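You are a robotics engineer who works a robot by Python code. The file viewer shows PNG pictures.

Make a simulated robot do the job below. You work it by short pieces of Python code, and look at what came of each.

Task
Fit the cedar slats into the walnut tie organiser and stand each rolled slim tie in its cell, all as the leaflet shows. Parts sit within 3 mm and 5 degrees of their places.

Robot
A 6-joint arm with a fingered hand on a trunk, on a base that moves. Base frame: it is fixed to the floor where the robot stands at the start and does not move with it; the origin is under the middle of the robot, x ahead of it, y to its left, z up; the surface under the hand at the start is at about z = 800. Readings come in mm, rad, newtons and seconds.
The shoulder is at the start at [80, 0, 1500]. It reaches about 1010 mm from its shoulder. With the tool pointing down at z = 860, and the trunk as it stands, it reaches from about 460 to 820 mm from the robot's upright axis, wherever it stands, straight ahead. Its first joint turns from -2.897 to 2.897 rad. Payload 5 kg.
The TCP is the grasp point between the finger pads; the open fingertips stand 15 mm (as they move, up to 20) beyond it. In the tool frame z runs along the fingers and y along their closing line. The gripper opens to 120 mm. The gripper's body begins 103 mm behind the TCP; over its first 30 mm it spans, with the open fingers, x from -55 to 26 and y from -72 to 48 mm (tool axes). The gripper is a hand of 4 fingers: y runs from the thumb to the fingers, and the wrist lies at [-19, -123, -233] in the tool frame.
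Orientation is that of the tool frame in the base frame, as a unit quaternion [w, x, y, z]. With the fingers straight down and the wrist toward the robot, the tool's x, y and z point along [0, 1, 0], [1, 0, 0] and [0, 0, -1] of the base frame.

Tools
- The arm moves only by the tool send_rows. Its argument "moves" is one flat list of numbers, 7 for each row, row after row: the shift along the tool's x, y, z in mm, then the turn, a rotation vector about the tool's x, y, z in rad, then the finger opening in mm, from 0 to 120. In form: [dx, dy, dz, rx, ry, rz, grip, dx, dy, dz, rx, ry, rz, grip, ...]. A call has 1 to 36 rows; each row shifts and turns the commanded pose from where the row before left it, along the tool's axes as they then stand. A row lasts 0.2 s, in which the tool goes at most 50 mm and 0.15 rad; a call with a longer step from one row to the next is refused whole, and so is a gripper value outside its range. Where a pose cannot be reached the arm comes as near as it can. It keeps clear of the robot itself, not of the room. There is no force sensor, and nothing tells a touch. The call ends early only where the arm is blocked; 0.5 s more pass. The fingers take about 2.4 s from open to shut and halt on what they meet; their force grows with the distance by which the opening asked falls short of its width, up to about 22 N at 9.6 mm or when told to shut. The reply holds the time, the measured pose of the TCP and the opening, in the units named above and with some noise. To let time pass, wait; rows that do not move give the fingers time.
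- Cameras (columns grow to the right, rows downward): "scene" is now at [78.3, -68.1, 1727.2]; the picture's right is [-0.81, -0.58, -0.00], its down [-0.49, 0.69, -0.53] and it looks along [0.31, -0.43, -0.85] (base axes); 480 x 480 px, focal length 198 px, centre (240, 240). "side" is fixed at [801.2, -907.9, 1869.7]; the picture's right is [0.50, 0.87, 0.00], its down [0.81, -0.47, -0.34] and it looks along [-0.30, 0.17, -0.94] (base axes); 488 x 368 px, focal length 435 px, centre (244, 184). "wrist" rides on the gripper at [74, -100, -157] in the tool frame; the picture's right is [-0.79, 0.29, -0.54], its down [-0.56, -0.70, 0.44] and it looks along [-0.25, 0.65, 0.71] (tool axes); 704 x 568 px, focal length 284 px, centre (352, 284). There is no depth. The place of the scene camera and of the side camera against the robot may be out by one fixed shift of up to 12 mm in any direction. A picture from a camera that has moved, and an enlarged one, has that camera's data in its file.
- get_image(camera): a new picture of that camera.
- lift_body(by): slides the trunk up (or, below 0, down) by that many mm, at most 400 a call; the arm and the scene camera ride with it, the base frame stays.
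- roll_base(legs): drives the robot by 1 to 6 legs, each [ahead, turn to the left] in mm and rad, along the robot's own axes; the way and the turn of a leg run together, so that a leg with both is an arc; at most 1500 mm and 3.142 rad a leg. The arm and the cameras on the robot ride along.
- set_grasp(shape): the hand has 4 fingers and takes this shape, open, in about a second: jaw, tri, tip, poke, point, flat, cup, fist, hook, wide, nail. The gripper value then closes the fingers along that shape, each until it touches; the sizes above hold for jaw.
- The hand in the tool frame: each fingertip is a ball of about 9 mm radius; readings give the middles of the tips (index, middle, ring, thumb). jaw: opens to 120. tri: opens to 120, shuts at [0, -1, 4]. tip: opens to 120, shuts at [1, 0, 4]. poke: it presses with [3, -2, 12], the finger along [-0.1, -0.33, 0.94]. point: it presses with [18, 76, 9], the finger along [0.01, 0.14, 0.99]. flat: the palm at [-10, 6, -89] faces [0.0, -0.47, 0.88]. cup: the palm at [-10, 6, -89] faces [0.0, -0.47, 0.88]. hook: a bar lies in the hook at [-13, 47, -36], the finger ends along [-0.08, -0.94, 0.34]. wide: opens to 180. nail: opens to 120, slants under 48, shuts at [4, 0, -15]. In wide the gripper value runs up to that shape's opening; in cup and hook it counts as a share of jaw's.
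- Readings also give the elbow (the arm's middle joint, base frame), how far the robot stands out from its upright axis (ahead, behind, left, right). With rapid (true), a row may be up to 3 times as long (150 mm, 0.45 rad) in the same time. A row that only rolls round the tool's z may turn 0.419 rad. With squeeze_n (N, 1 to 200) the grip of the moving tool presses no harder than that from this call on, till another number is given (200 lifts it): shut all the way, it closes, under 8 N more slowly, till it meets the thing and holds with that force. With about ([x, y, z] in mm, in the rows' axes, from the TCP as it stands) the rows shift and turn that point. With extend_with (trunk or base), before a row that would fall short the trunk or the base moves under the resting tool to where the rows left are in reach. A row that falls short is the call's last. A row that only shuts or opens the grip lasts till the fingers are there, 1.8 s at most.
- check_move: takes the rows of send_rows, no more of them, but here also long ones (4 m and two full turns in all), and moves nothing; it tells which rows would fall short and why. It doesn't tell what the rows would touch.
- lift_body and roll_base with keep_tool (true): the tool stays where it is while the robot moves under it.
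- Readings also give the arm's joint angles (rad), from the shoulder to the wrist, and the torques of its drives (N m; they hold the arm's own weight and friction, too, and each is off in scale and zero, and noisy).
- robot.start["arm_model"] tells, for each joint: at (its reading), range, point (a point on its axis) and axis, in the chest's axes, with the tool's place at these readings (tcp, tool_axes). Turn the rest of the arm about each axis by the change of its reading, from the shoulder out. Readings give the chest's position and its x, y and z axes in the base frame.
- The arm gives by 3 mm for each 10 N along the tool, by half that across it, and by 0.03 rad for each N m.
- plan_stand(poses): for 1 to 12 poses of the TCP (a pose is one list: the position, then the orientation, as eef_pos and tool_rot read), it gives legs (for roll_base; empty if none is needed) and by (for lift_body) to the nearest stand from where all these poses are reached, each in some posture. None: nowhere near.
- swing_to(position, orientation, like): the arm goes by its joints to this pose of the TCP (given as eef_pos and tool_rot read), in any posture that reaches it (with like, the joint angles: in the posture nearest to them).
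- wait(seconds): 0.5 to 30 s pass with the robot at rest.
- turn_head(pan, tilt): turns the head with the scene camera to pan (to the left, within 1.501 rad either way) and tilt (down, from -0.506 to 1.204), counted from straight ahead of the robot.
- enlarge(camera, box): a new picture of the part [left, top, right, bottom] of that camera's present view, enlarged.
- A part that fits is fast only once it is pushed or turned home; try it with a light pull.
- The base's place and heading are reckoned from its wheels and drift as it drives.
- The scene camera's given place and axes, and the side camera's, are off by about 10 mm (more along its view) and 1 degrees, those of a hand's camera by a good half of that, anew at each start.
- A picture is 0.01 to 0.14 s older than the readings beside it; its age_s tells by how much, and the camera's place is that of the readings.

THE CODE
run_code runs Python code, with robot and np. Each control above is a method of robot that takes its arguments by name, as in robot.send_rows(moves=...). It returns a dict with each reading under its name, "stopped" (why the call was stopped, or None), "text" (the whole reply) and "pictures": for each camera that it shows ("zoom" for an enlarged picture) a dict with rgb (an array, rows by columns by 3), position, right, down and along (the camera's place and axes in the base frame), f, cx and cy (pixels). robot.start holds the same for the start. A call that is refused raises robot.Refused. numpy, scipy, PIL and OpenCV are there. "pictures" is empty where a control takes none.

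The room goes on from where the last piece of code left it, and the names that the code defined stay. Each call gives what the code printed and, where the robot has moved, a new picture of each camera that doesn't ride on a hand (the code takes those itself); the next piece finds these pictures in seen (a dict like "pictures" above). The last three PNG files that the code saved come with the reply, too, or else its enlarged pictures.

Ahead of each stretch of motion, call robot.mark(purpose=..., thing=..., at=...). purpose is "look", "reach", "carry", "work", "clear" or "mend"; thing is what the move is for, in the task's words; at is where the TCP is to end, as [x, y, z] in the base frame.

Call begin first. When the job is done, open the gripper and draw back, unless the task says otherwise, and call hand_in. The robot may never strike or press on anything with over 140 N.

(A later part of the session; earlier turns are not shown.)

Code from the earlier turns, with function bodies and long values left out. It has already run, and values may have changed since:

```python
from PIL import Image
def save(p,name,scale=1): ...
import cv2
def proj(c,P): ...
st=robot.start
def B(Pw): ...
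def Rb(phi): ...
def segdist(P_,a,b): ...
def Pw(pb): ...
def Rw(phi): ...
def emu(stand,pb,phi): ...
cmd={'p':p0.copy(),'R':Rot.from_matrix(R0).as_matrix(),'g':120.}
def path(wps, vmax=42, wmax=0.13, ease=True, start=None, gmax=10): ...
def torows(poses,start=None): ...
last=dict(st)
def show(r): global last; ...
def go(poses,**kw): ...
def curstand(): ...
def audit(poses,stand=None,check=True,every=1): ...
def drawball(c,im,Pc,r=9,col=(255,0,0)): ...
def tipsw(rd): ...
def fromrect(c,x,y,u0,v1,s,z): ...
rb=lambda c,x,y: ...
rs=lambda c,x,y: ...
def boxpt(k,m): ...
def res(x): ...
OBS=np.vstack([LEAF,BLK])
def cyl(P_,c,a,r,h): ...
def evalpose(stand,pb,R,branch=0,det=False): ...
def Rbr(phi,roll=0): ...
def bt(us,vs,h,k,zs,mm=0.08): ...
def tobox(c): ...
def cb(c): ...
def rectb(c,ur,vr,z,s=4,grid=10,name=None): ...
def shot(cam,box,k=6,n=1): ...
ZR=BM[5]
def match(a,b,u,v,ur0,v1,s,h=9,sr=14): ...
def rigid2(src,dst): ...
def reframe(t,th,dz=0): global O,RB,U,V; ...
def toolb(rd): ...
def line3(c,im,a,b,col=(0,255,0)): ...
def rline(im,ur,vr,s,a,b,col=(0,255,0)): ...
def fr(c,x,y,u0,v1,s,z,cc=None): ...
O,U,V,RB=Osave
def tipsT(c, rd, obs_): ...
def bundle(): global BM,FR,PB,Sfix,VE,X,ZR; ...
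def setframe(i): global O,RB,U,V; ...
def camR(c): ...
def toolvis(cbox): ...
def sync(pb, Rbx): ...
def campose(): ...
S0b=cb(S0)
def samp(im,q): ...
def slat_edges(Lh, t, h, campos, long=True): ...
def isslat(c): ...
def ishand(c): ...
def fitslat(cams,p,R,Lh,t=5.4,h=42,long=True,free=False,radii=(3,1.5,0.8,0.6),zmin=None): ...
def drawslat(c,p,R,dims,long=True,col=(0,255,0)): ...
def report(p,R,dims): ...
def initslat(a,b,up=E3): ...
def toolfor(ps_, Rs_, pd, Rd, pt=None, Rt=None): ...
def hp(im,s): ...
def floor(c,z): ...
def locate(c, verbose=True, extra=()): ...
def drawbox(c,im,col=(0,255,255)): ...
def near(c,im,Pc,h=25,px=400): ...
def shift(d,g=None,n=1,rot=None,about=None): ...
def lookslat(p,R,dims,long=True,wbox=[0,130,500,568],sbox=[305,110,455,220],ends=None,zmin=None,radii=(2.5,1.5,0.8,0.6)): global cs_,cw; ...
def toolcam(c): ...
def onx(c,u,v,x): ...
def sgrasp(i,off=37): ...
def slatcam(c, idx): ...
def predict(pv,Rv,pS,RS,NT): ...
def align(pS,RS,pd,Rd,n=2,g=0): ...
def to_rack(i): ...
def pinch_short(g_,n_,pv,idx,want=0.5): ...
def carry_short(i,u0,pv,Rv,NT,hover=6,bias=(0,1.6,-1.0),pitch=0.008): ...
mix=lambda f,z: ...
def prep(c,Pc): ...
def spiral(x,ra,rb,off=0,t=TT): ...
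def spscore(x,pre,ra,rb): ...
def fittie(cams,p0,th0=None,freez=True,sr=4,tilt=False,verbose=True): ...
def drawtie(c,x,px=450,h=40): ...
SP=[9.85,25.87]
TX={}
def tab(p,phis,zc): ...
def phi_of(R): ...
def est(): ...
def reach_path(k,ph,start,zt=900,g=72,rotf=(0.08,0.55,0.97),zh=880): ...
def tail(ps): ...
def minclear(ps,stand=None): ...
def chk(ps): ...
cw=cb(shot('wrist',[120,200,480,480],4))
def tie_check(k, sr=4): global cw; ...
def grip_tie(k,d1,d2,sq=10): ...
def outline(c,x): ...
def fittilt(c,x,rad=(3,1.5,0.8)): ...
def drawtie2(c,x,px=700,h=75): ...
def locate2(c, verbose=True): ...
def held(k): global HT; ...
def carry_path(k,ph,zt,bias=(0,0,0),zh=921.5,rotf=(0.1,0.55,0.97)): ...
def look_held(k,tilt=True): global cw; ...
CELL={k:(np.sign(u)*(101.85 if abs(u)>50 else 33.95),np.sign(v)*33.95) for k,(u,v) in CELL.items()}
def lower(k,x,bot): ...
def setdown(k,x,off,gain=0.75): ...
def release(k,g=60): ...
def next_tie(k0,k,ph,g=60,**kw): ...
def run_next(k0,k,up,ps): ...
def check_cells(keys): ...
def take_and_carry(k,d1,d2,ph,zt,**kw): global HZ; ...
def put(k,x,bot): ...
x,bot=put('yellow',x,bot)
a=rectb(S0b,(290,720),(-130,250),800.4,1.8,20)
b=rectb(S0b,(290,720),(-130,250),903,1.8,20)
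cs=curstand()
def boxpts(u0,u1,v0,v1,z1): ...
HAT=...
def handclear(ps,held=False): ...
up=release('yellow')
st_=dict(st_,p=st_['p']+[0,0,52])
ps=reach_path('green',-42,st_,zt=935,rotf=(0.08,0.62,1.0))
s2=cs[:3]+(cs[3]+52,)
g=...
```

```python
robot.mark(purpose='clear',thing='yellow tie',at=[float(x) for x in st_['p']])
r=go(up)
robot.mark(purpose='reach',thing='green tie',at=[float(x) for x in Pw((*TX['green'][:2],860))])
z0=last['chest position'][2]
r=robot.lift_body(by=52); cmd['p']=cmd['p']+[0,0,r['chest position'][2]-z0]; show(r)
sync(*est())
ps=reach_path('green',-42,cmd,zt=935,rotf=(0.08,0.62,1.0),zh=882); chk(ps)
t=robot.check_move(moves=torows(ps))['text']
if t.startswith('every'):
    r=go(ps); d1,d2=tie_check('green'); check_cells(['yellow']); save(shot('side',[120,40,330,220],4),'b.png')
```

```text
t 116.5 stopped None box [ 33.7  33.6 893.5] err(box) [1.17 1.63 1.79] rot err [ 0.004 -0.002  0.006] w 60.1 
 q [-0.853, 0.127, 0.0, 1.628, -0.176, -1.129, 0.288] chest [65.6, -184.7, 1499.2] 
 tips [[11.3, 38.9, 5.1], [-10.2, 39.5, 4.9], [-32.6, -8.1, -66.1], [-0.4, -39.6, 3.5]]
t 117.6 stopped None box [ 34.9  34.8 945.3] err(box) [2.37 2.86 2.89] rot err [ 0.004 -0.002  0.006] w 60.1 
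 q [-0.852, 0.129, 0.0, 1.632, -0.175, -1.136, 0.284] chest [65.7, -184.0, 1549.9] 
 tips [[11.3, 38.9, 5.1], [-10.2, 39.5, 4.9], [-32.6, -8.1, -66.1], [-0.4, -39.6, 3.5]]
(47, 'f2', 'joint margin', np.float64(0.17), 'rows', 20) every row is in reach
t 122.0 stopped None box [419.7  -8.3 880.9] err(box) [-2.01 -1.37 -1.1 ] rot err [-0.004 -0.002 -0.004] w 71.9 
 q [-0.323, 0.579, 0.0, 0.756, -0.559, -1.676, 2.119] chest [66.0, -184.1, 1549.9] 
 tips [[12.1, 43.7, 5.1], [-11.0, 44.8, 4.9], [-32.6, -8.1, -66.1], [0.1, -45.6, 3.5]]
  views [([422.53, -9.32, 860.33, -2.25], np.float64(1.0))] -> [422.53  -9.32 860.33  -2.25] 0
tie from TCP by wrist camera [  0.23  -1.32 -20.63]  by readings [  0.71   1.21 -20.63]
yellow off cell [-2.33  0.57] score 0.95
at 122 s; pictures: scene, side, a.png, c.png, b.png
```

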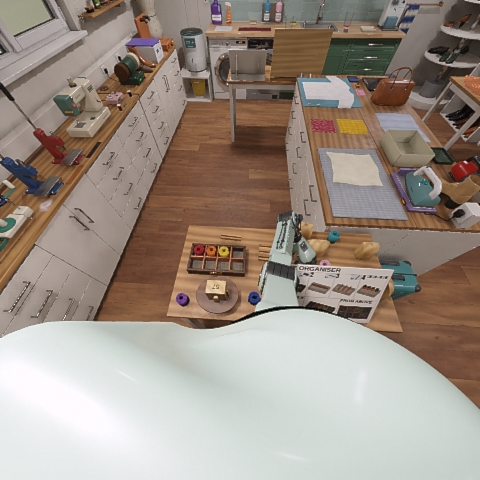

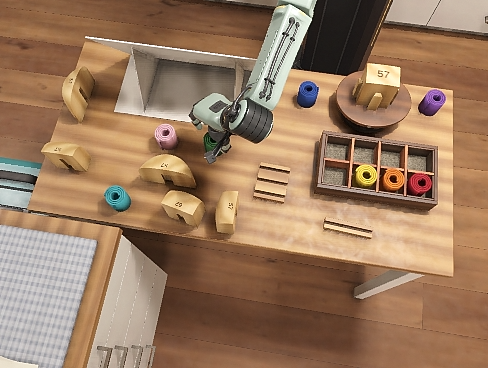

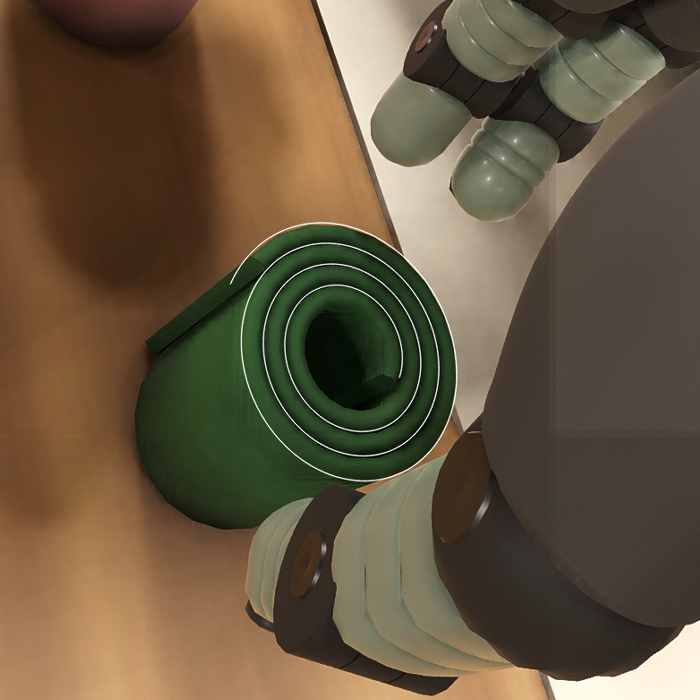

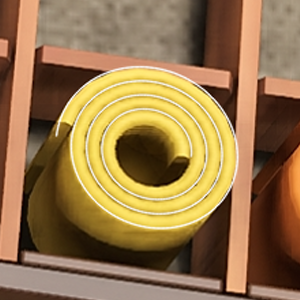

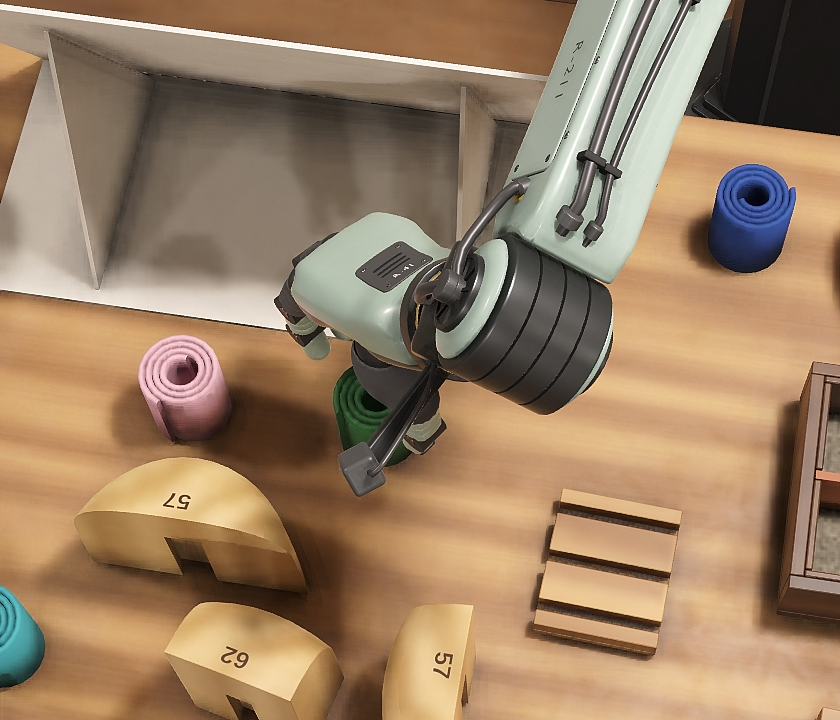

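```python
d2=0.5*(d1+d2)
print(robot.check_move(moves=torows(shift((0,0,-22))))['text'][:80])
st_={'p':Pw((421.7,-7,860)),'R':cmd['R'],'g':0}; sv=dict(cmd); cmd.update(st_)
ps=carry_path('green',45,938,rotf=(0.04,0.4,0.95)); cmd.update(sv); print(minclear(ps),handclear(ps,True))
x,bot=take_and_carry('green',d1,d2,45,938,rotf=(0.04,0.4,0.95))
```

```text
every row is in reach
fingertips at the last pose, as now bent (base frame): [[2
(46, 'f2', 'joint margin', np.float64(0.17), 'rows', 15) 42
t 123.0 stopped None box [420.9  -6.7 861.2] err(box) [-1.1   1.09  0.33] rot err [-0.002 -0.002 -0.001] w 61.2 
 q [-0.323, 0.621, 0.0, 0.609, -0.555, -1.585, 2.176] chest [65.3, -184.9, 1551.9] 
 tips [[11.0, 40.2, 5.1], [-11.5, 39.5, 4.9], [-32.6, -8.1, -66.1], [-0.6, -40.6, 4.7]]
t 124.5 stopped None box [420.9  -6.9 861. ] err(box) [-1.13  0.81  0.13] rot err [-0.004 -0.002 -0.001] w 47.4 
 q [-0.323, 0.62, 0.0, 0.611, -0.555, -1.585, 2.176] chest [65.3, -184.9, 1551.9] 
 tips [[12.2, 32.4, 4.7], [-10.8, 31.8, 3.9], [-33.3, -7.7, -71.9], [0.0, -34.3, 3.3]]
  views [([423.05, -10.55, 860.72, -2.17], np.float64(0.94))] -> [423.05 -10.55 860.72  -2.17] 0
tie from TCP by wrist camera [ 1.   -1.58 -1.12]  by readings [ 0.22  1.02 -1.12]
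  tilt [0.008 0.009] n 37
{'p': array([-0.565,  1.816,  1.129]), 'th': np.float64(-1.390363810684977), 'tilt0': array([ 0.012, -0.   , -0.   ])}
(48, 'f2', 'joint margin', np.float64(0.17), 'rows', 15) every row is in reach
t 128.0 stopped None box [101.1  32.4 921.5] err(box) [-0.74 -1.55  0.  ] rot err [ 0.003 -0.     0.001] w 47.1 
 q [-0.902, 0.197, 0.0, 1.468, -0.59, -1.389, 1.166] chest [65.4, -185.0, 1551.9] 
 tips [[10.3, 32.4, 4.6], [-11.0, 32.1, 5.1], [-34.1, -5.2, -77.1], [0.0, -34.3, 3.3]]
  felt 38 edges 208 corr [ 0.011  0.615 -0.258 -0.001 -0.003  0.002]
  tilt [-0.011  0.029] n 42
tool [101.84  32.33 920.5 ] cmd [101.85  33.95 921.5 ] top [103.57  33.48 919.37] bottom [101.83  32.84 859.59] cell (np.float64(101.85), np.float64(33.95)) in hand [-0.41  2.04  1.13]
at 128 s; pictures: scene, side, b.png, a.png
```

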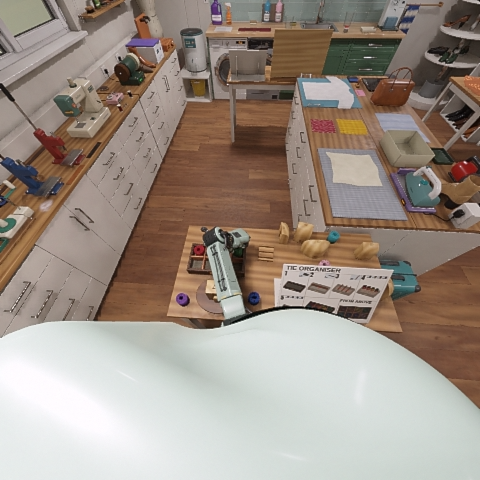

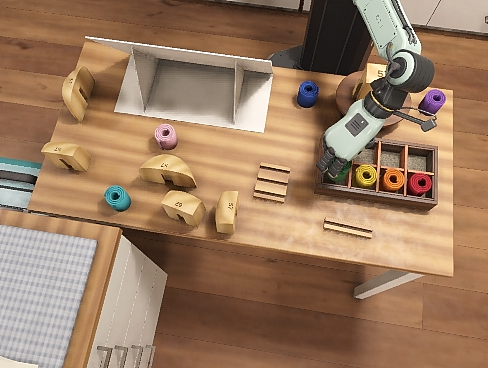

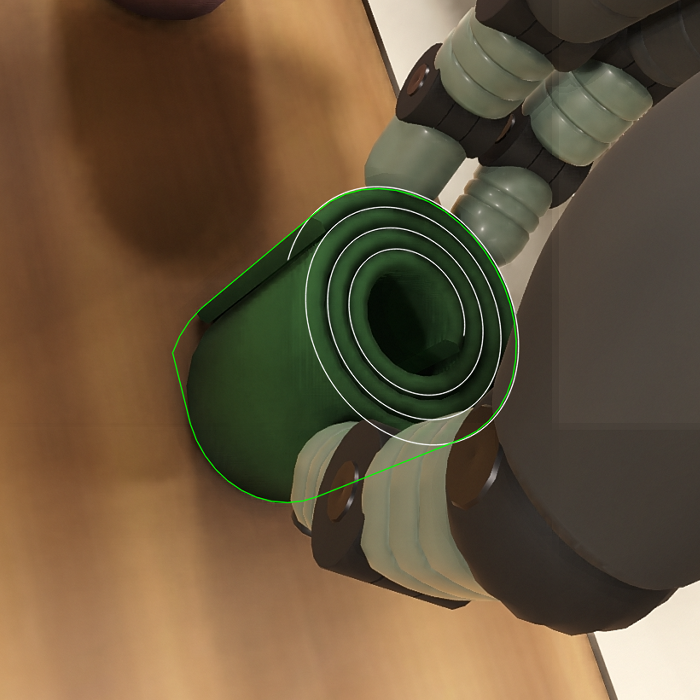

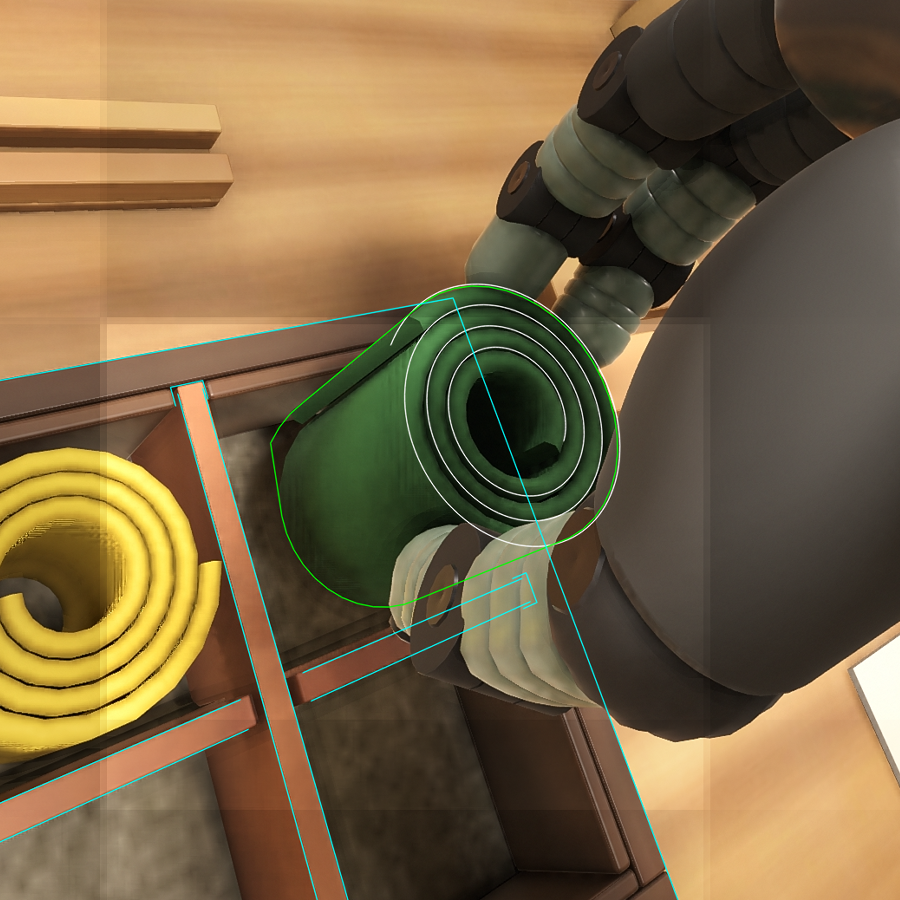

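```python
ZT=872.8
def standing(k,c=None):
    c=c or cw; x=fittie([c],(*CELL[k],ZT),None,sr=3,verbose=False); print(k,'standing, off cell',(x[:2]-CELL[k]).round(2),'score',round(spscore(x,[prep(c,x[:3])],*SP),2)); return x
def setdown(k,x,off,gain=0.7):
    e=np.array(CELL[k])-(x[:2]+off); dz=812.7-(x[2]-59.8)
    d=np.r_[e*gain,dz]; print('last step',d.round(2))
    r=go(shift(d*[1,1,0.3])+shift(d)); out=look_held(k,tilt=False); standing(k); return out
HT['p']=np.array([0.2,1.2,-0.2])
x,bot=look_held('green')
bot[:2]=0.5*(bot[:2]+x[:2])
x,bot=put('green',x,bot)
cs_=cb(shot('side',[305,110,455,220])); xy=fittie([cs_,cw],(*CELL['yellow'],ZT),None,sr=3); print(xy[:2]-CELL['yellow'])
```

```text
felt 40 edges 207 corr [-0.024  0.642 -0.333 -0.001 -0.003  0.002]
  tilt [-0.009  0.02 ] n 42
tool [101.81  32.31 920.56] cmd [101.85  33.95 921.5 ] top [102.49  33.22 920.76] bottom [101.28  32.69 860.97] cell (np.float64(101.85), np.float64(33.95)) in hand [ 0.17  1.12 -0.2 ]
t 129.4 stopped None box [ 99.9  33.2 876.9] err(box) [-1.72 -1.63  0.37] rot err [0.004 0.001 0.001] w 47.1 
 q [-0.904, 0.209, 0.0, 1.323, -0.607, -1.281, 1.246] chest [65.5, -184.8, 1551.9] 
 tips [[11.9, 32.5, 5.0], [-11.1, 30.8, 5.8], [-34.1, -5.2, -77.1], [1.9, -33.8, 3.5]]
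  felt 28 edges 179 corr [-0.662  1.587  0.065 -0.004 -0.007  0.002]
tool [100.25  32.9  876.37] cmd [101.64  34.86 876.53] top [100.61  33.94 876.56] bottom [100.61  33.94 816.76] cell (np.float64(101.85), np.float64(33.95)) in hand [ 0.49  0.99 -0.2 ]
last step [ 1.17  0.13 -4.06]
t 130.3 stopped None box [101.4  32.2 872.6] err(box) [-1.43 -2.77  0.14] rot err [0.004 0.001 0.001] w 46.9 
 q [-0.899, 0.208, 0.0, 1.311, -0.609, -1.267, 1.251] chest [65.2, -184.6, 1551.9] 
 tips [[11.9, 32.5, 5.0], [-11.1, 30.8, 5.8], [-34.1, -5.2, -77.1], [1.9, -33.8, 3.5]]
  felt 24 edges 164 corr [-0.43   2.087  0.118 -0.004 -0.006  0.001]
tool [102.53  32.31 872.12] cmd [102.81  35.   872.46] top [102.87  33.5  872.32] bottom [102.87  33.5  812.52] cell (np.float64(101.85), np.float64(33.95)) in hand [ 0.61  1.09 -0.2 ]
green standing, off cell [ 0.59 -0.6 ] score 0.95
  views [([31.69, 34.8, 872.8, 3.23], np.float64(0.98)), ([31.5, 33.82, 872.8, 3.27], np.float64(0.99))] -> [ 31.62  34.15 871.71   3.23] [0.26 0.26]
[-2.332  0.199]
at 130 s; pictures: scene, side, a.png
```

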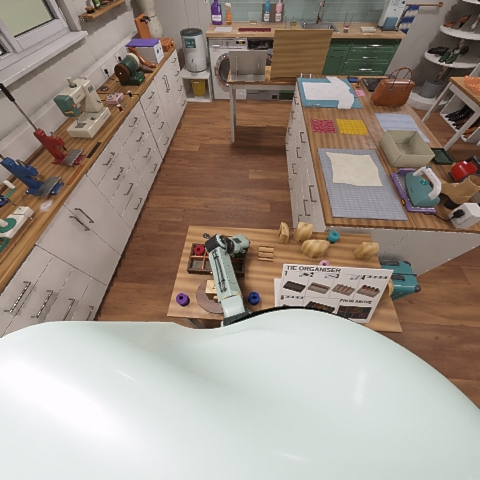

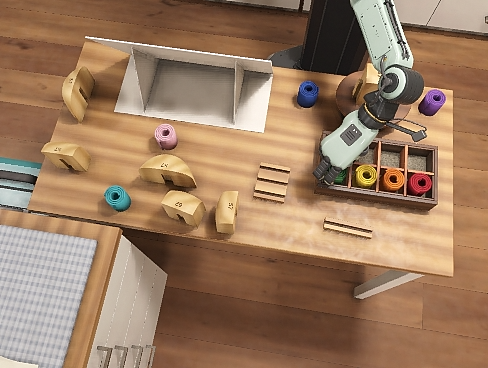

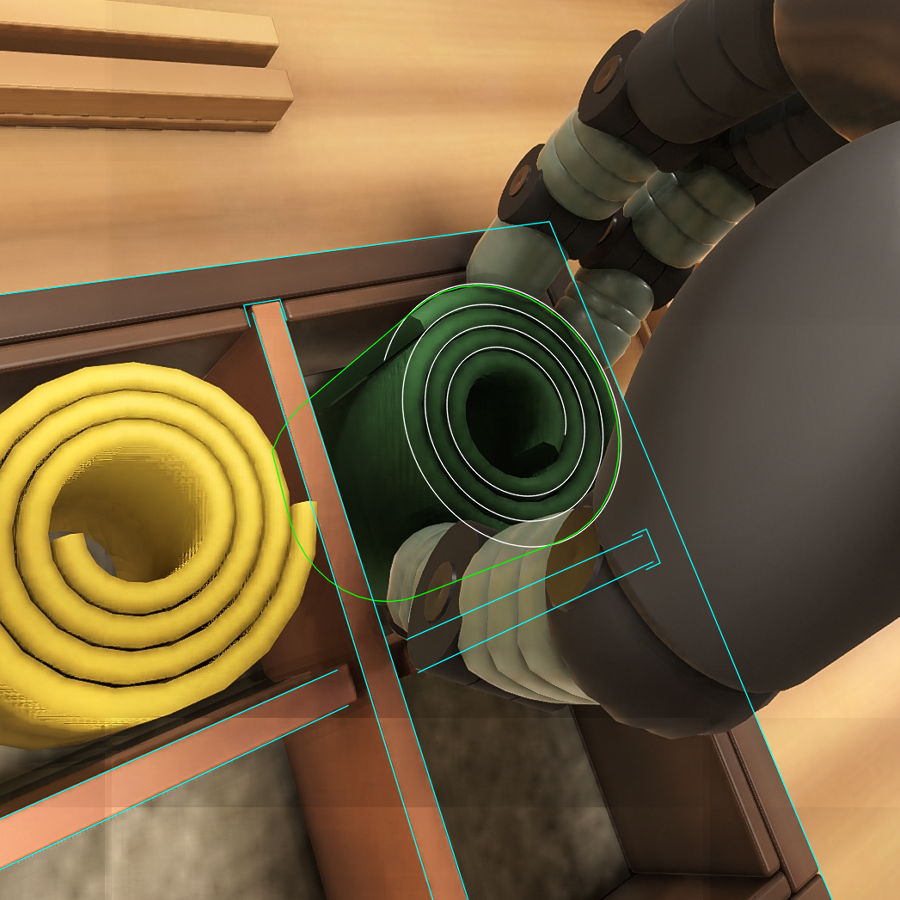

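```python
def boxshift(cs_):
    a=g(rectb(S0b,(-170,170),(-100,100),ZR,4,0)); b=g(rectb(cs_,(-170,170),(-100,100),ZR,4,0)); out=[]
    for u,v in((-143,75),(-143,-75),(143,-75),(143,75)):
        d,s=match(a,b,u,v,-170,100,4,h=7,sr=4); out.append((u,v,d.round(2).tolist(),round(float(s),2)))
    print('box corner shifts',out)
boxshift(cs_)
```

```text
Traceback (most recent call last):
  File "code89", line 7, in <module>
    boxshift(cs_)
    ~~~~~~~~^^^^^
  File "code89", line 3, in boxshift
    a=g(rectb(S0b,(-170,170),(-100,100),ZR,4,0)); b=g(rectb(cs_,(-170,170),(-100,100),ZR,4,0)); out=[]
TypeError: 'float' object is not callable
at 130 s; pictures: none, as the robot has not moved
```

```python
gray=lambda im: cv2.GaussianBlur(cv2.cvtColor(im,cv2.COLOR_RGB2GRAY).astype(np.float32),(0,0),1)
def boxshift(cs_):
    a=gray(rectb(S0b,(-170,170),(-100,100),ZR,4,0)); b=gray(rectb(cs_,(-170,170),(-100,100),ZR,4,0)); out=[]
    for u,v in((-143,75),(-143,-75),(143,-75),(143,75)):
        d,s=match(a,b,u,v,-170,100,4,h=7,sr=4); out.append((u,v,d.round(2).tolist(),round(float(s),2)))
    print('box corner shifts',out)
boxshift(cs_)
```

```text
box corner shifts [(-143, 75, [-0.11, 0.22], 0.99), (-143, -75, [0.21, 0.21], 0.99), (143, -75, [0.75, 4.0], 0.21), (143, 75, [4.0, 4.0], 0.03)]
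at 130 s; pictures: none, as the robot has not moved
```

```python
TX['yellow']=np.array([31.65,34.3,872.2,3.23])
up=release('green',60); st_=tail(up); sv=B(st_['p'])
pc=toolvis(cw)[0]; bias=B(cmd['p'])-pc; bias[2]=0; print(bias)
tg=TX['yellow'][:3]+bias*0.5
ps=path([(Pw((88,35,897)),Rw(50),62),(Pw((tg[0]+8,tg[1],896)),Rw(68),65),(Pw((tg[0],tg[1],890)),Rw(70),66)],vmax=26,start=st_); chk(up+ps)
robot.mark(purpose='clear',thing='green tie',at=[float(v) for v in up[-1][0]])
r=go(up)
robot.mark(purpose='mend',thing='yellow tie',at=[float(v) for v in Pw((*CELL['yellow'],872))])
r=go(ps)
cw=locate2(cb(shot('wrist',[60,170,600,568],4))); pc=toolvis(cw)[0]; ZT=872.3; xy=standing('yellow'); standing('orange'); print(pc,xy[:3]-pc)
check_cells(['green']); Image.fromarray(drawtie2(cw,np.r_[xy,0,0],900,95)).save('a.png')
```

```text
[0.278 2.693 0.   ]
(100, 'f2', 'joint margin', np.float64(0.69), 'rows', 8) every row is in reach
t 132.1 stopped None box [102.9  33.2 894.2] err(box) [ 0.09 -1.8   0.74] rot err [0.004 0.001 0.001] w 59.0 
 q [-0.899, 0.202, 0.0, 1.382, -0.599, -1.321, 1.211] chest [65.1, -184.6, 1551.9] 
 tips [[12.1, 38.2, 4.7], [-10.5, 38.7, 4.8], [-32.8, -7.7, -65.1], [0.0, -40.7, 3.7]]
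t 133.5 stopped None box [ 31.   33.5 890.3] err(box) [-0.83 -2.11  0.3 ] rot err [-0.002  0.001  0.003] w 65.2 
 q [-0.958, 0.175, 0.0, 1.408, -0.471, -1.129, 0.862] chest [65.7, -185.0, 1551.9] 
 tips [[10.5, 40.7, 4.5], [-10.8, 41.9, 6.2], [-32.8, -7.7, -65.1], [0.2, -43.7, 4.2]]
  felt 46 edges 276 corr [-0.001 -0.129  0.19  -0.001 -0.003  0.001]
yellow standing, off cell [-2.19 -0.13] score 1.0
orange standing, off cell [-0.47  0.33] score 0.99
[ 31.138  32.992 890.413] [  0.627   0.83  -18.113]
green off cell [0.5  0.01] score 0.99
at 134 s; pictures: scene, side, c.png, a.png
```

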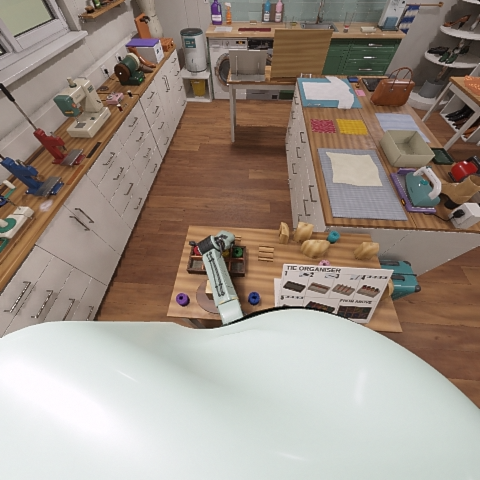

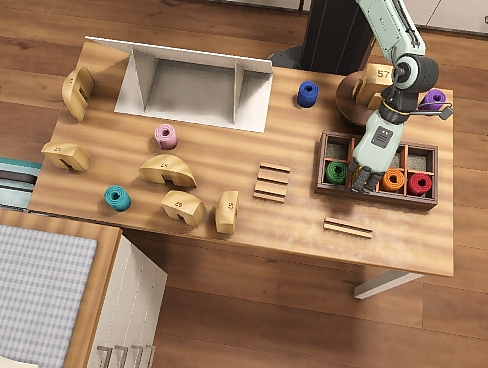

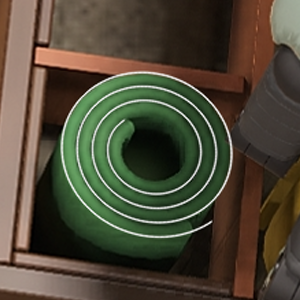

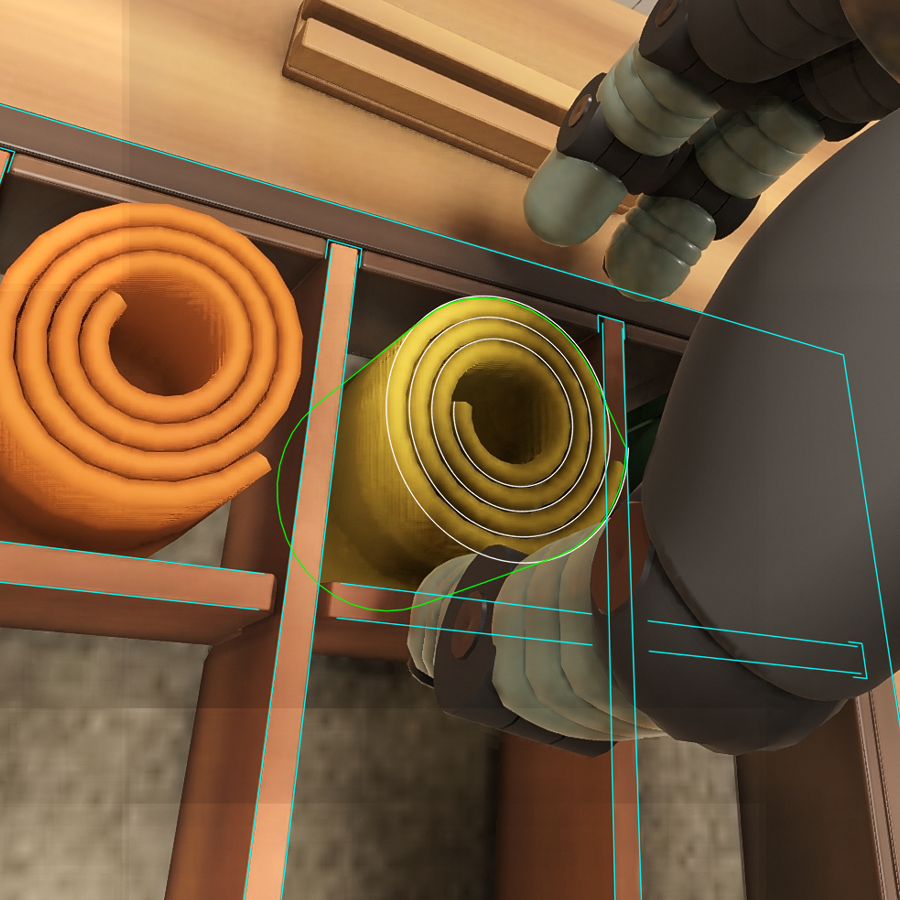

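```python
d=np.array([0.7,0.3,-18.2])
r=go(shift(d*[.8,.8,.4],g=64)+shift(d*[1,1,.8],g=62)+shift(d,g=60))
r=go(shift((0,0,0),g=0),squeeze_n=10)
cw=locate2(cb(shot('wrist',[60,170,600,568],4))); pc,Rc_=toolvis(cw); xy=standing('yellow'); print(pc)
HT=dict(p=Rc_.T@(xy[:3]-pc),th=xy[3]-np.arctan2(Rc_[1,1],Rc_[0,1]))
e=np.array(CELL['yellow'])+[0.1,0.2]-xy[:2]
r=go(shift((0,0,1.8))+shift((e[0]*0.9,e[1]*0.7,1.8)))
x,bot=look_held('yellow',tilt=False)
```

```text
t 134.6 stopped None box [ 31.8  34.9 872.2] err(box) [-0.73 -1.    0.4 ] rot err [-0.001  0.003  0.001] w 60.5 
 q [-0.956, 0.18, 0.0, 1.347, -0.482, -1.079, 0.89] chest [65.5, -184.8, 1551.9] 
 tips [[11.2, 38.8, 5.1], [-11.0, 38.0, 4.6], [-32.8, -7.7, -65.1], [0.6, -40.2, 4.3]]
t 135.7 stopped None box [ 32.   35.  872.2] err(box) [-0.52 -0.95  0.4 ] rot err [-0.001  0.003  0.001] w 46.8 
 q [-0.956, 0.18, 0.0, 1.347, -0.482, -1.079, 0.89] chest [65.5, -184.8, 1551.9] 
 tips [[10.8, 33.4, 4.8], [-11.5, 31.6, 4.2], [-33.0, -7.9, -67.6], [0.2, -33.9, 3.3]]
  felt 45 edges 257 corr [-1.496 -0.777 -1.198 -0.    -0.001  0.004]
yellow standing, off cell [-2.07 -0.38] score 0.92
[ 32.107  32.902 872.438]
t 136.6 stopped None box [ 33.6  34.7 873.4] err(box) [-0.8  -1.68 -0.2 ] rot err [-0.001  0.003  0.001] w 45.3 
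 q [-0.953, 0.18, 0.0, 1.353, -0.48, -1.08, 0.885] chest [65.4, -184.8, 1551.9] 
 tips [[11.4, 32.3, 5.4], [-11.1, 31.0, 4.8], [-33.5, -7.0, -75.8], [0.2, -33.9, 3.3]]
  felt 38 edges 246 corr [-0.767 -0.586 -2.198  0.    -0.001  0.004]
tool [ 33.53  33.83 873.83] cmd [ 34.45  36.35 873.6 ] top [ 32.99  34.35 873.69] bottom [ 32.99  34.35 813.89] cell (np.float64(33.95), np.float64(33.95)) in hand [0.69 0.3  0.14]
at 137 s; pictures: scene, side, a.png
```

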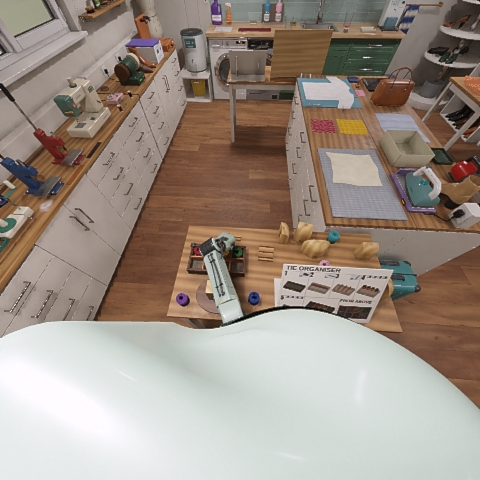

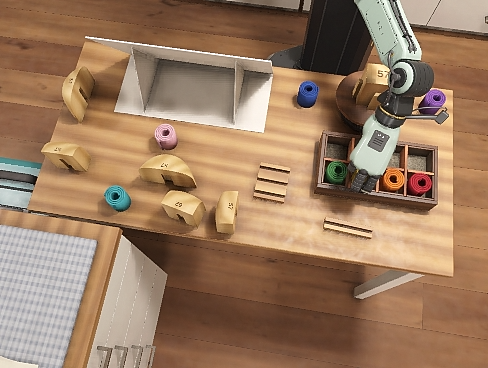

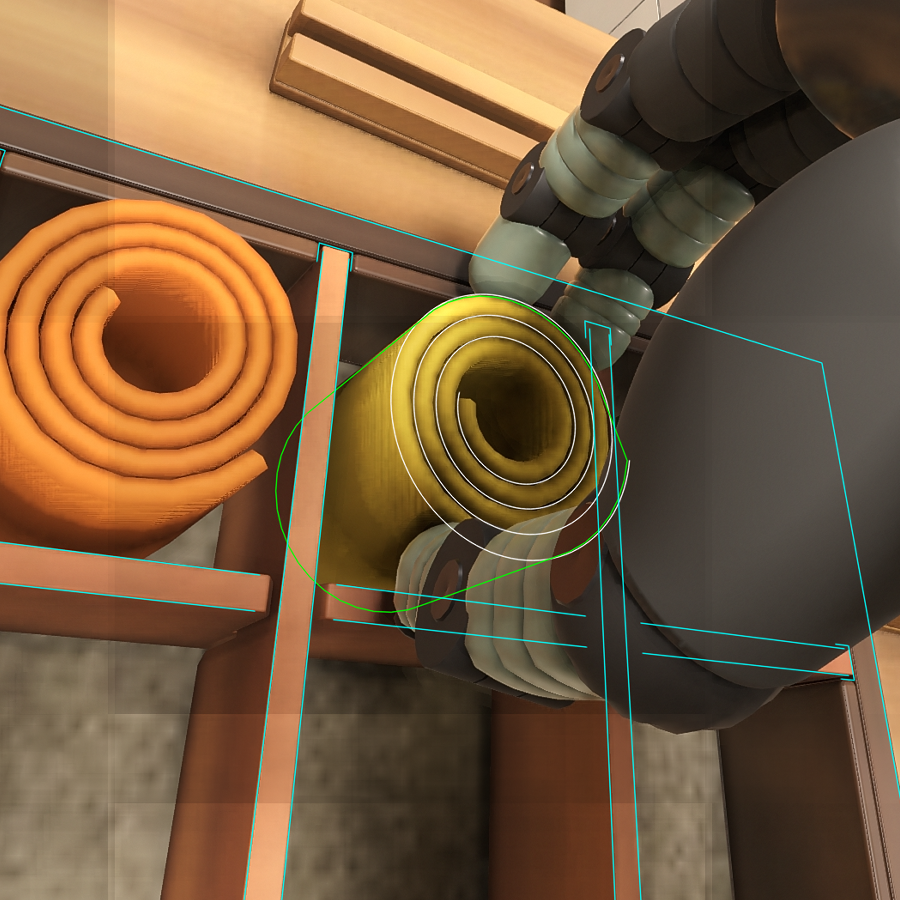

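```python
import inspect
x,bot=setdown('yellow',x,np.zeros(2),gain=1.0)
```

```text
last step [ 0.96 -0.4  -1.19]
t 137.4 stopped None box [ 33.1  33.9 872.7] err(box) [-2.34 -2.01  0.29] rot err [-0.001  0.003  0.001] w 45.3 
 q [-0.951, 0.178, 0.0, 1.349, -0.48, -1.077, 0.885] chest [65.3, -184.7, 1551.9] 
 tips [[11.4, 32.3, 5.4], [-11.1, 31.0, 4.8], [-33.4, -6.4, -77.5], [0.2, -33.9, 3.3]]
  felt 42 edges 236 corr [-0.666  2.177 -0.018  0.001 -0.001  0.003]
tool [ 34.36  33.31 872.5 ] cmd [ 35.41  35.96 872.41] top [ 33.64  33.9  872.36] bottom [ 33.64  33.9  812.56] cell (np.float64(33.95), np.float64(33.95)) in hand [0.88 0.31 0.14]
yellow standing, off cell [-0.2  -0.04] score 0.91
at 137 s; pictures: scene, side, a.png
```

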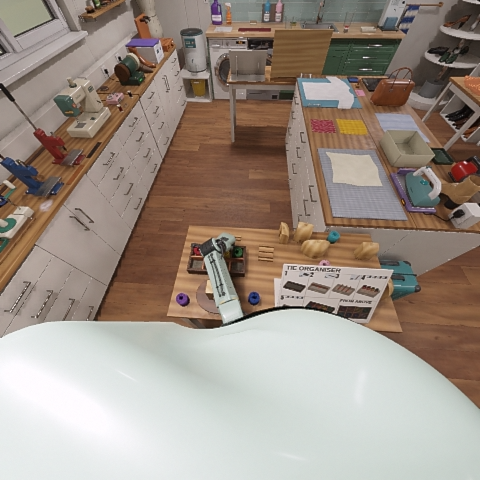

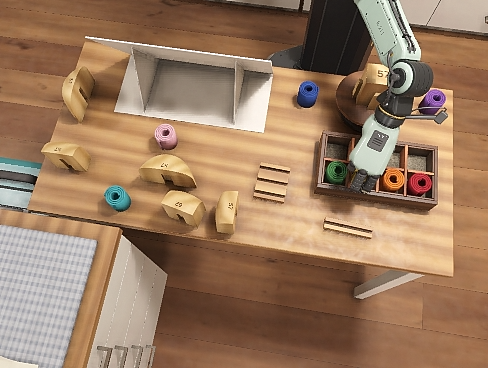

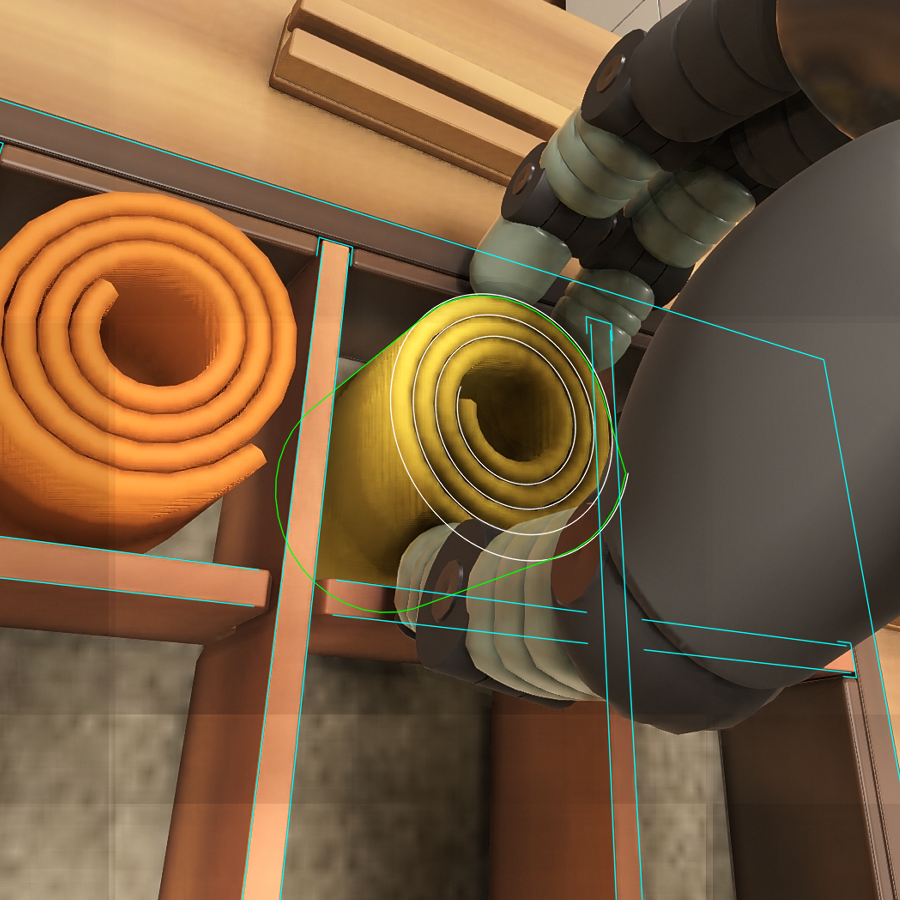

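```python
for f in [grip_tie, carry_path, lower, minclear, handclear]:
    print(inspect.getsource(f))
tiles=[]
for k in ['blue','purple','pink','teal']:
    c0=cb(seen['side']); q=proj(c0,TX[k][:3]); 
    c=cb(shot('side',[int(max(0,q[0]-35)),int(q[1]-35),int(max(0,q[0]-35))+70,int(q[1]+35)]))
    xx=fittie([c],TX[k][:3],TX[k][3],sr=4,verbose=False); print(k,(xx-TX[k]).round(2)); tiles.append(drawtie(c,xx,300,45))
Image.fromarray(np.hstack(tiles)).save('c.png')
```

```text
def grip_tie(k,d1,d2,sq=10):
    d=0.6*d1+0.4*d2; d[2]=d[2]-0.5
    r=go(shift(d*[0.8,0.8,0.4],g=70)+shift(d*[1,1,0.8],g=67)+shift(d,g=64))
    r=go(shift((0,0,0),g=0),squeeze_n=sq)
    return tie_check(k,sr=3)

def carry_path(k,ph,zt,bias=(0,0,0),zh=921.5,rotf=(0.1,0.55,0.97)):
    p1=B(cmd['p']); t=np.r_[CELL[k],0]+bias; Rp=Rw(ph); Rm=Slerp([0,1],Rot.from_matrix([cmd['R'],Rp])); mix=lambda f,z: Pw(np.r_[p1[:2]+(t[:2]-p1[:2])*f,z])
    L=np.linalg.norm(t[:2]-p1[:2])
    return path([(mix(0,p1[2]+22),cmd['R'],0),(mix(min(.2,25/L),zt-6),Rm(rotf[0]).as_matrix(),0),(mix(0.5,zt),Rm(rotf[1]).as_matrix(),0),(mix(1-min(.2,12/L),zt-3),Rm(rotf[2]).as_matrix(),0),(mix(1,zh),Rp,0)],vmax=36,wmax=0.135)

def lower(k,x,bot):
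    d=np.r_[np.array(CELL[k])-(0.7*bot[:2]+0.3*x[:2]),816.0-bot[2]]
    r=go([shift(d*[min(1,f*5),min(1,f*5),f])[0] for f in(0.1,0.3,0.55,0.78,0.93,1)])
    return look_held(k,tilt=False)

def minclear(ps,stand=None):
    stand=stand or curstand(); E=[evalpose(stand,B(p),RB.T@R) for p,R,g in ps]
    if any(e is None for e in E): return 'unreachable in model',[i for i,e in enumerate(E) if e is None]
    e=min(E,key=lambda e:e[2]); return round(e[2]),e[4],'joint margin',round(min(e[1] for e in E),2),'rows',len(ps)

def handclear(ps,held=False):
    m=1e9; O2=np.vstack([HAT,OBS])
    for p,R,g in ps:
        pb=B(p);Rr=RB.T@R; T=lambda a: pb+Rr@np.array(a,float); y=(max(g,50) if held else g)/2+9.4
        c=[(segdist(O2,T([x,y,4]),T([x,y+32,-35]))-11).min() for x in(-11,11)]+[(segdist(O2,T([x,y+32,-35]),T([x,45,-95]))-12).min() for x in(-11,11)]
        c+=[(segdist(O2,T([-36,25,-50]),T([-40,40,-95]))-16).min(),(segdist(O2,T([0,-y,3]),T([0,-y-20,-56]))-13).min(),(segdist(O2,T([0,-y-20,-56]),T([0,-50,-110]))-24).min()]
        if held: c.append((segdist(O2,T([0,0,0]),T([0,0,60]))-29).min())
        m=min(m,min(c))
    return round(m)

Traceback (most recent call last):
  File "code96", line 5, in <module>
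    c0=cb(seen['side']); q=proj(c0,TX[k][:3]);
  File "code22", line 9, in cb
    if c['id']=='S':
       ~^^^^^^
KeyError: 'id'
at 137 s; pictures: none, as the robot has not moved
```

```python
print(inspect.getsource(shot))
def table_check(keys):
    tiles=[]; c0=cb(shot('side'))
    for k in keys:
        q=proj(c0,TX[k][:3]); l=int(np.clip(q[0]-35,0,418))
        c=cb(shot('side',[l,int(q[1]-35),l+70,int(q[1]-35)+70]))
        xx=fittie([c],TX[k][:3],TX[k][3],sr=4,verbose=False); print(k,(xx-TX[k]).round(2),round(spscore(xx,[prep(c,xx[:3])],*SP),2)); tiles.append(drawtie(c,xx,300,45))
    Image.fromarray(np.hstack(tiles)).save('c.png')
table_check(['blue','purple','pink','teal'])
st=curstand(); print(st)
for ph in (-20,0,20,36,45,60,70,90):
    e=evalpose(st,TX['blue'][:3],Rw(ph) if False else RB.T@Rw(ph))
    print(ph,None if e is None else (e[0].round(2),round(e[1],2),round(e[2]),e[4]), handclear([(Pw(TX['blue'][:3]),Rw(ph),72)]))
```

```text
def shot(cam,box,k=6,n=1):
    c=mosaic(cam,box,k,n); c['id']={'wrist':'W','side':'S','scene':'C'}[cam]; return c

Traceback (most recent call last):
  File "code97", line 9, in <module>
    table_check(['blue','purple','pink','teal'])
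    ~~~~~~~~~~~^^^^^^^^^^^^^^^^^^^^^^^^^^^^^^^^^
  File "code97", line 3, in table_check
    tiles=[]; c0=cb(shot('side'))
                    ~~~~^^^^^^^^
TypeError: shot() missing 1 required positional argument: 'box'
at 137 s; pictures: none, as the robot has not moved
```

```python
def table_check(keys):
    tiles=[]; c0=cb(dict(robot.get_image(camera='side')['pictures']['side'],id='S'))
    for k in keys:
        q=proj(c0,TX[k][:3]); l=int(np.clip(q[0]-35,0,418))
        c=cb(shot('side',[l,int(q[1]-35),l+70,int(q[1]-35)+70]))
        xx=fittie([c],TX[k][:3],TX[k][3],sr=4,verbose=False); print(k,(xx-TX[k]).round(2),round(spscore(xx,[prep(c,xx[:3])],*SP),2)); tiles.append(drawtie(c,xx,300,45))
    Image.fromarray(np.hstack(tiles)).save('c.png')
table_check(['blue','purple','pink','teal'])
st=curstand(); print(st)
for ph in (-20,0,20,36,45,60,70,90):
    e=evalpose(st,TX['blue'][:3],RB.T@Rw(ph))
    print(ph,None if e is None else (e[0].round(2),round(e[1],2),round(e[2]),e[4]), handclear([(Pw(TX['blue'][:3]),Rw(ph),72)]))
```

```text
blue [0.05 0.06 0.   0.05] 0.98
purple [-0.16 -0.15  0.    0.02] 0.97
pink [ 0.04 -0.08  0.    0.01] 0.94
teal [-0.02  0.01  0.   -0.05] 0.98
(np.float64(146.56052107449472), np.float64(-568.3822947535801), np.float64(58.591277269855986), np.float64(1551.9))
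-20 (array([-0.88, -0.07,  0.  ,  1.61, -0.52, -1.93,  2.16]), np.float64(0.08), 46, 'hand') 14
0 (array([-0.92, -0.17,  0.  ,  1.7 , -0.61, -1.76,  1.9 ]), np.float64(0.24), 47, 'hand') 14
20 (array([-0.93, -0.27,  0.  ,  1.79, -0.65, -1.55,  1.63]), np.float64(0.46), 36, 'cam') 27
36 (array([-0.89, -0.35,  0.  ,  1.85, -0.63, -1.34,  1.39]), np.float64(0.66), 36, 'cam') 35
45 (array([-0.85, -0.39,  0.  ,  1.88, -0.6 , -1.21,  1.22]), np.float64(0.69), 36, 'cam') 32
60 (array([-0.73, -0.45,  0.  ,  1.91, -0.48, -1.  ,  0.87]), np.float64(0.65), 40, 'hand') 31
70 (array([-0.62, -0.47,  0.  ,  1.92, -0.33, -0.88,  0.56]), np.float64(0.64), 41, 'hand') 36
90 (array([-0.39, -0.47,  0.  ,  1.92,  0.13, -0.82, -0.22]), np.float64(0.64), 42, 'hand') 50
at 137 s; pictures: c.png
```

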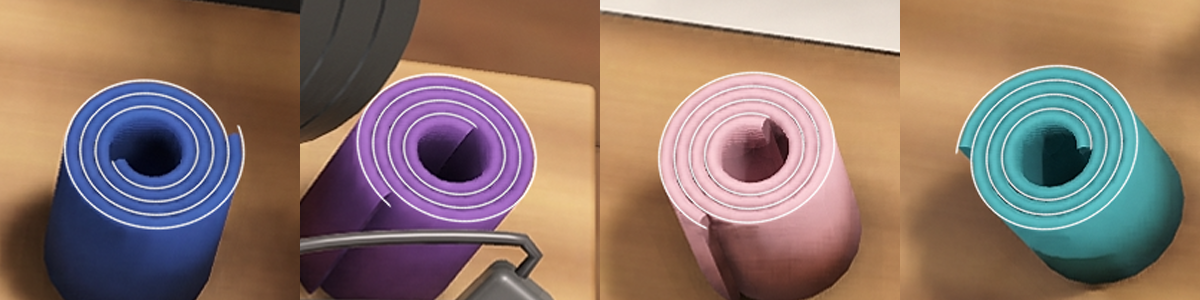

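```python
up,ps=next_tie('yellow','blue',40,zt=905)
print(handclear(ps), [ (B(p).round(0).tolist(),round(g)) for p,R,g in up+ps])
```

```text
(17, 'thumb', 'joint margin', np.float64(0.6), 'rows', 13) would fall short: row 12, 13 (row 12: the arm would meet the robot's body; short by 9.0 mm and 0.017 rad; the last pose is in reach with the trunk moved by -150.0 mm; with extend_with the robot looks for a place from which the rows are in reach)
4 [([35.0, 36.0, 872.0], 60), ([35.0, 36.0, 879.0], 60), ([35.0, 36.0, 893.0], 60), ([43.0, 25.0, 903.0], 61), ([63.0, -3.0, 907.0], 63), ([82.0, -31.0, 908.0], 65), ([102.0, -58.0, 909.0], 67), ([122.0, -86.0, 909.0], 69), ([141.0, -114.0, 909.0], 70), ([161.0, -142.0, 907.0], 70), ([180.0, -169.0, 905.0], 71), ([196.0, -191.0, 889.0], 72), ([198.0, -194.0, 880.0], 72)]
at 137 s; pictures: scene, side
```

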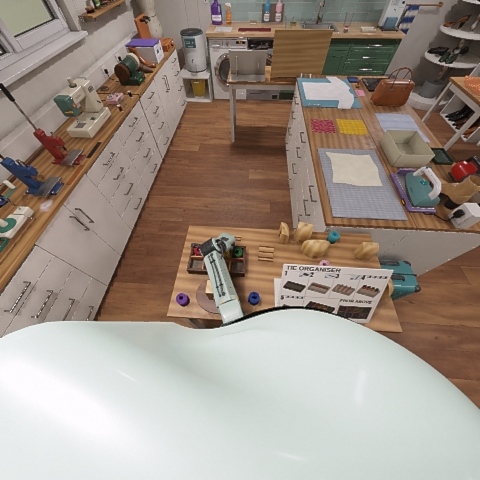

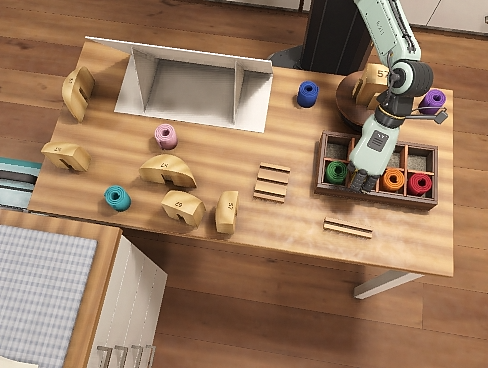

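```python
up=release('yellow',60)
for ph in (-20,-10,0,10,20,30,40,60,80,90,100,110,120):
    ps=reach_path('blue',ph,tail(up),zt=905); ps2=ps+[(Pw(TX['blue'][:3]),Rw(ph),72)]
    t=robot.check_move(moves=torows((up+ps2)[:36]))['text'].split('\n')[0][:200]
    print(ph,minclear(ps2[-2:]),handclear(ps2[-2:]),t)
```

```text
-20 (46, 'hand', 'joint margin', np.float64(0.03), 'rows', 2) 14 every row is in reach
-10 (46, 'hand', 'joint margin', np.float64(0.11), 'rows', 2) 13 every row is in reach
0 (47, 'hand', 'joint margin', np.float64(0.2), 'rows', 2) 13 every row is in reach
10 (42, 'cam', 'joint margin', np.float64(0.3), 'rows', 2) 15 every row is in reach
20 (36, 'cam', 'joint margin', np.float64(0.41), 'rows', 2) 21 every row is in reach
30 (36, 'cam', 'joint margin', np.float64(0.54), 'rows', 2) 30 every row is in reach
40 (36, 'cam', 'joint margin', np.float64(0.64), 'rows', 2) 34 would fall short: row 12, 13 (row 12: the arm would meet the robot's body; short by 9.0 mm and 0.017 rad; the last pose is in reach with the trunk moved by -200.0 mm; with extend_with the robot looks 
60 (40, 'hand', 'joint margin', np.float64(0.59), 'rows', 2) 31 would fall short: row 11, 12, 13 (row 11: the arm would meet the robot's body; short by 27.0 mm and 0.017 rad; no clear posture reaches the last pose from here; it does with the base 100.0 mm ahead an
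80 (41, 'hand', 'joint margin', np.float64(0.58), 'rows', 2) 40 would fall short: row 10, 11, 12, 13 (row 10: the arm would meet the robot's body; short by 18.0 mm and 0.017 rad; no clear posture reaches the last pose from here; it does with the base 100.0 mm ahea
90 (42, 'hand', 'joint margin', np.float64(0.58), 'rows', 2) 47 would fall short: row 10, 11, 12, 13 (row 10: the arm would meet the robot's body; short by 24.0 mm and 0.017 rad; no clear posture reaches the last pose from here; it does with the base -100.0 mm ahe
100 (44, 'hand', 'joint margin', np.float64(0.59), 'rows', 2) 56 would fall short: row 10, 11, 12, 13 (row 10: the arm would meet the robot's body; short by 28.0 mm and 0.052 rad; no clear posture reaches the last pose from here; it does with the base 100.0 mm ahea
110 (44, 'hand', 'joint margin', np.float64(0.61), 'rows', 2) 65 would fall short: row 10, 11, 12, 13 (row 10: the arm would meet the robot's body; short by 28.0 mm and 0.052 rad; the last pose is in reach with the trunk moved by -250.0 mm; with extend_with the rob
120 (42, 'hand', 'joint margin', np.float64(0.64), 'rows', 2) 58 would fall short: row 10, 11, 12, 13 (row 10: the arm would meet the robot's body; short by 24.0 mm and 0.07 rad; the last pose is in reach with the trunk moved by -250.0 mm; with extend_with the robo
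at 137 s; pictures: scene, side
```

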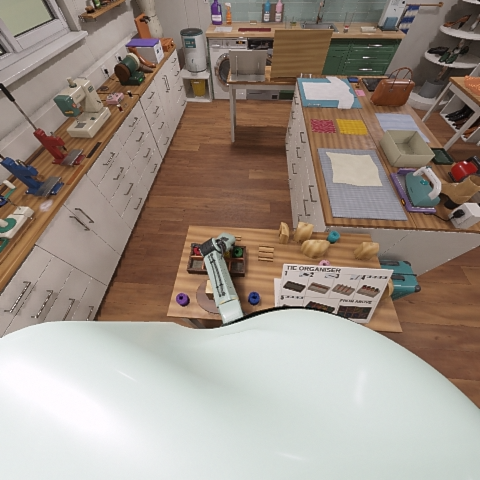

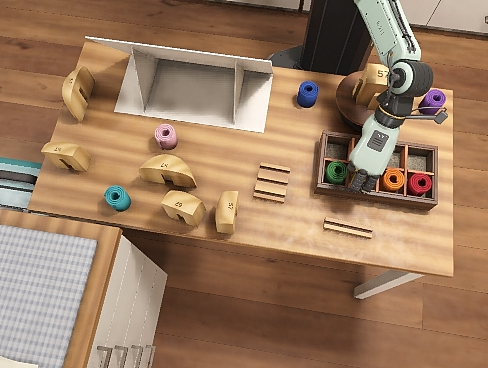

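```python
def bow_path(pts,phs,gs,start,vmax=38,wmax=0.14):
    return path([(Pw(p),Rw(ph),g) for p,ph,g in zip(pts,phs,gs)],vmax=vmax,wmax=wmax,start=start)
up=release('yellow',60); tb=TX['blue']
ps=bow_path([(55,26,905),(135,-30,908),(190,-120,904),(198,-180,897),(tb[0],tb[1],880)],[67,48,32,27.5,27],[61,68,72,72,72],tail(up))
fin=[(Pw(tb[:3]),Rw(27),72)]
chk(up+ps+fin); print(handclear(ps+fin),[ (B(p).round(0).tolist(),round(g),handclear([(p,R,g)])) for p,R,g in up+ps])
```

```text
(36, 'cam', 'joint margin', np.float64(0.48), 'rows', 14) every row is in reach
27 [([35.0, 36.0, 872.0], 60, 119), ([35.0, 36.0, 879.0], 60, 118), ([35.0, 36.0, 893.0], 60, 118), ([49.0, 29.0, 903.0], 61, 112), ([79.0, 12.0, 907.0], 63, 96), ([109.0, -8.0, 908.0], 66, 80), ([136.0, -31.0, 908.0], 68, 63), ([159.0, -58.0, 907.0], 69, 48), ([178.0, -88.0, 906.0], 71, 41), ([190.0, -122.0, 904.0], 72, 39), ([196.0, -157.0, 901.0], 72, 36), ([198.0, -189.0, 889.0], 72, 28), ([198.0, -194.0, 880.0], 72, 27)]
at 137 s; pictures: scene, side
```

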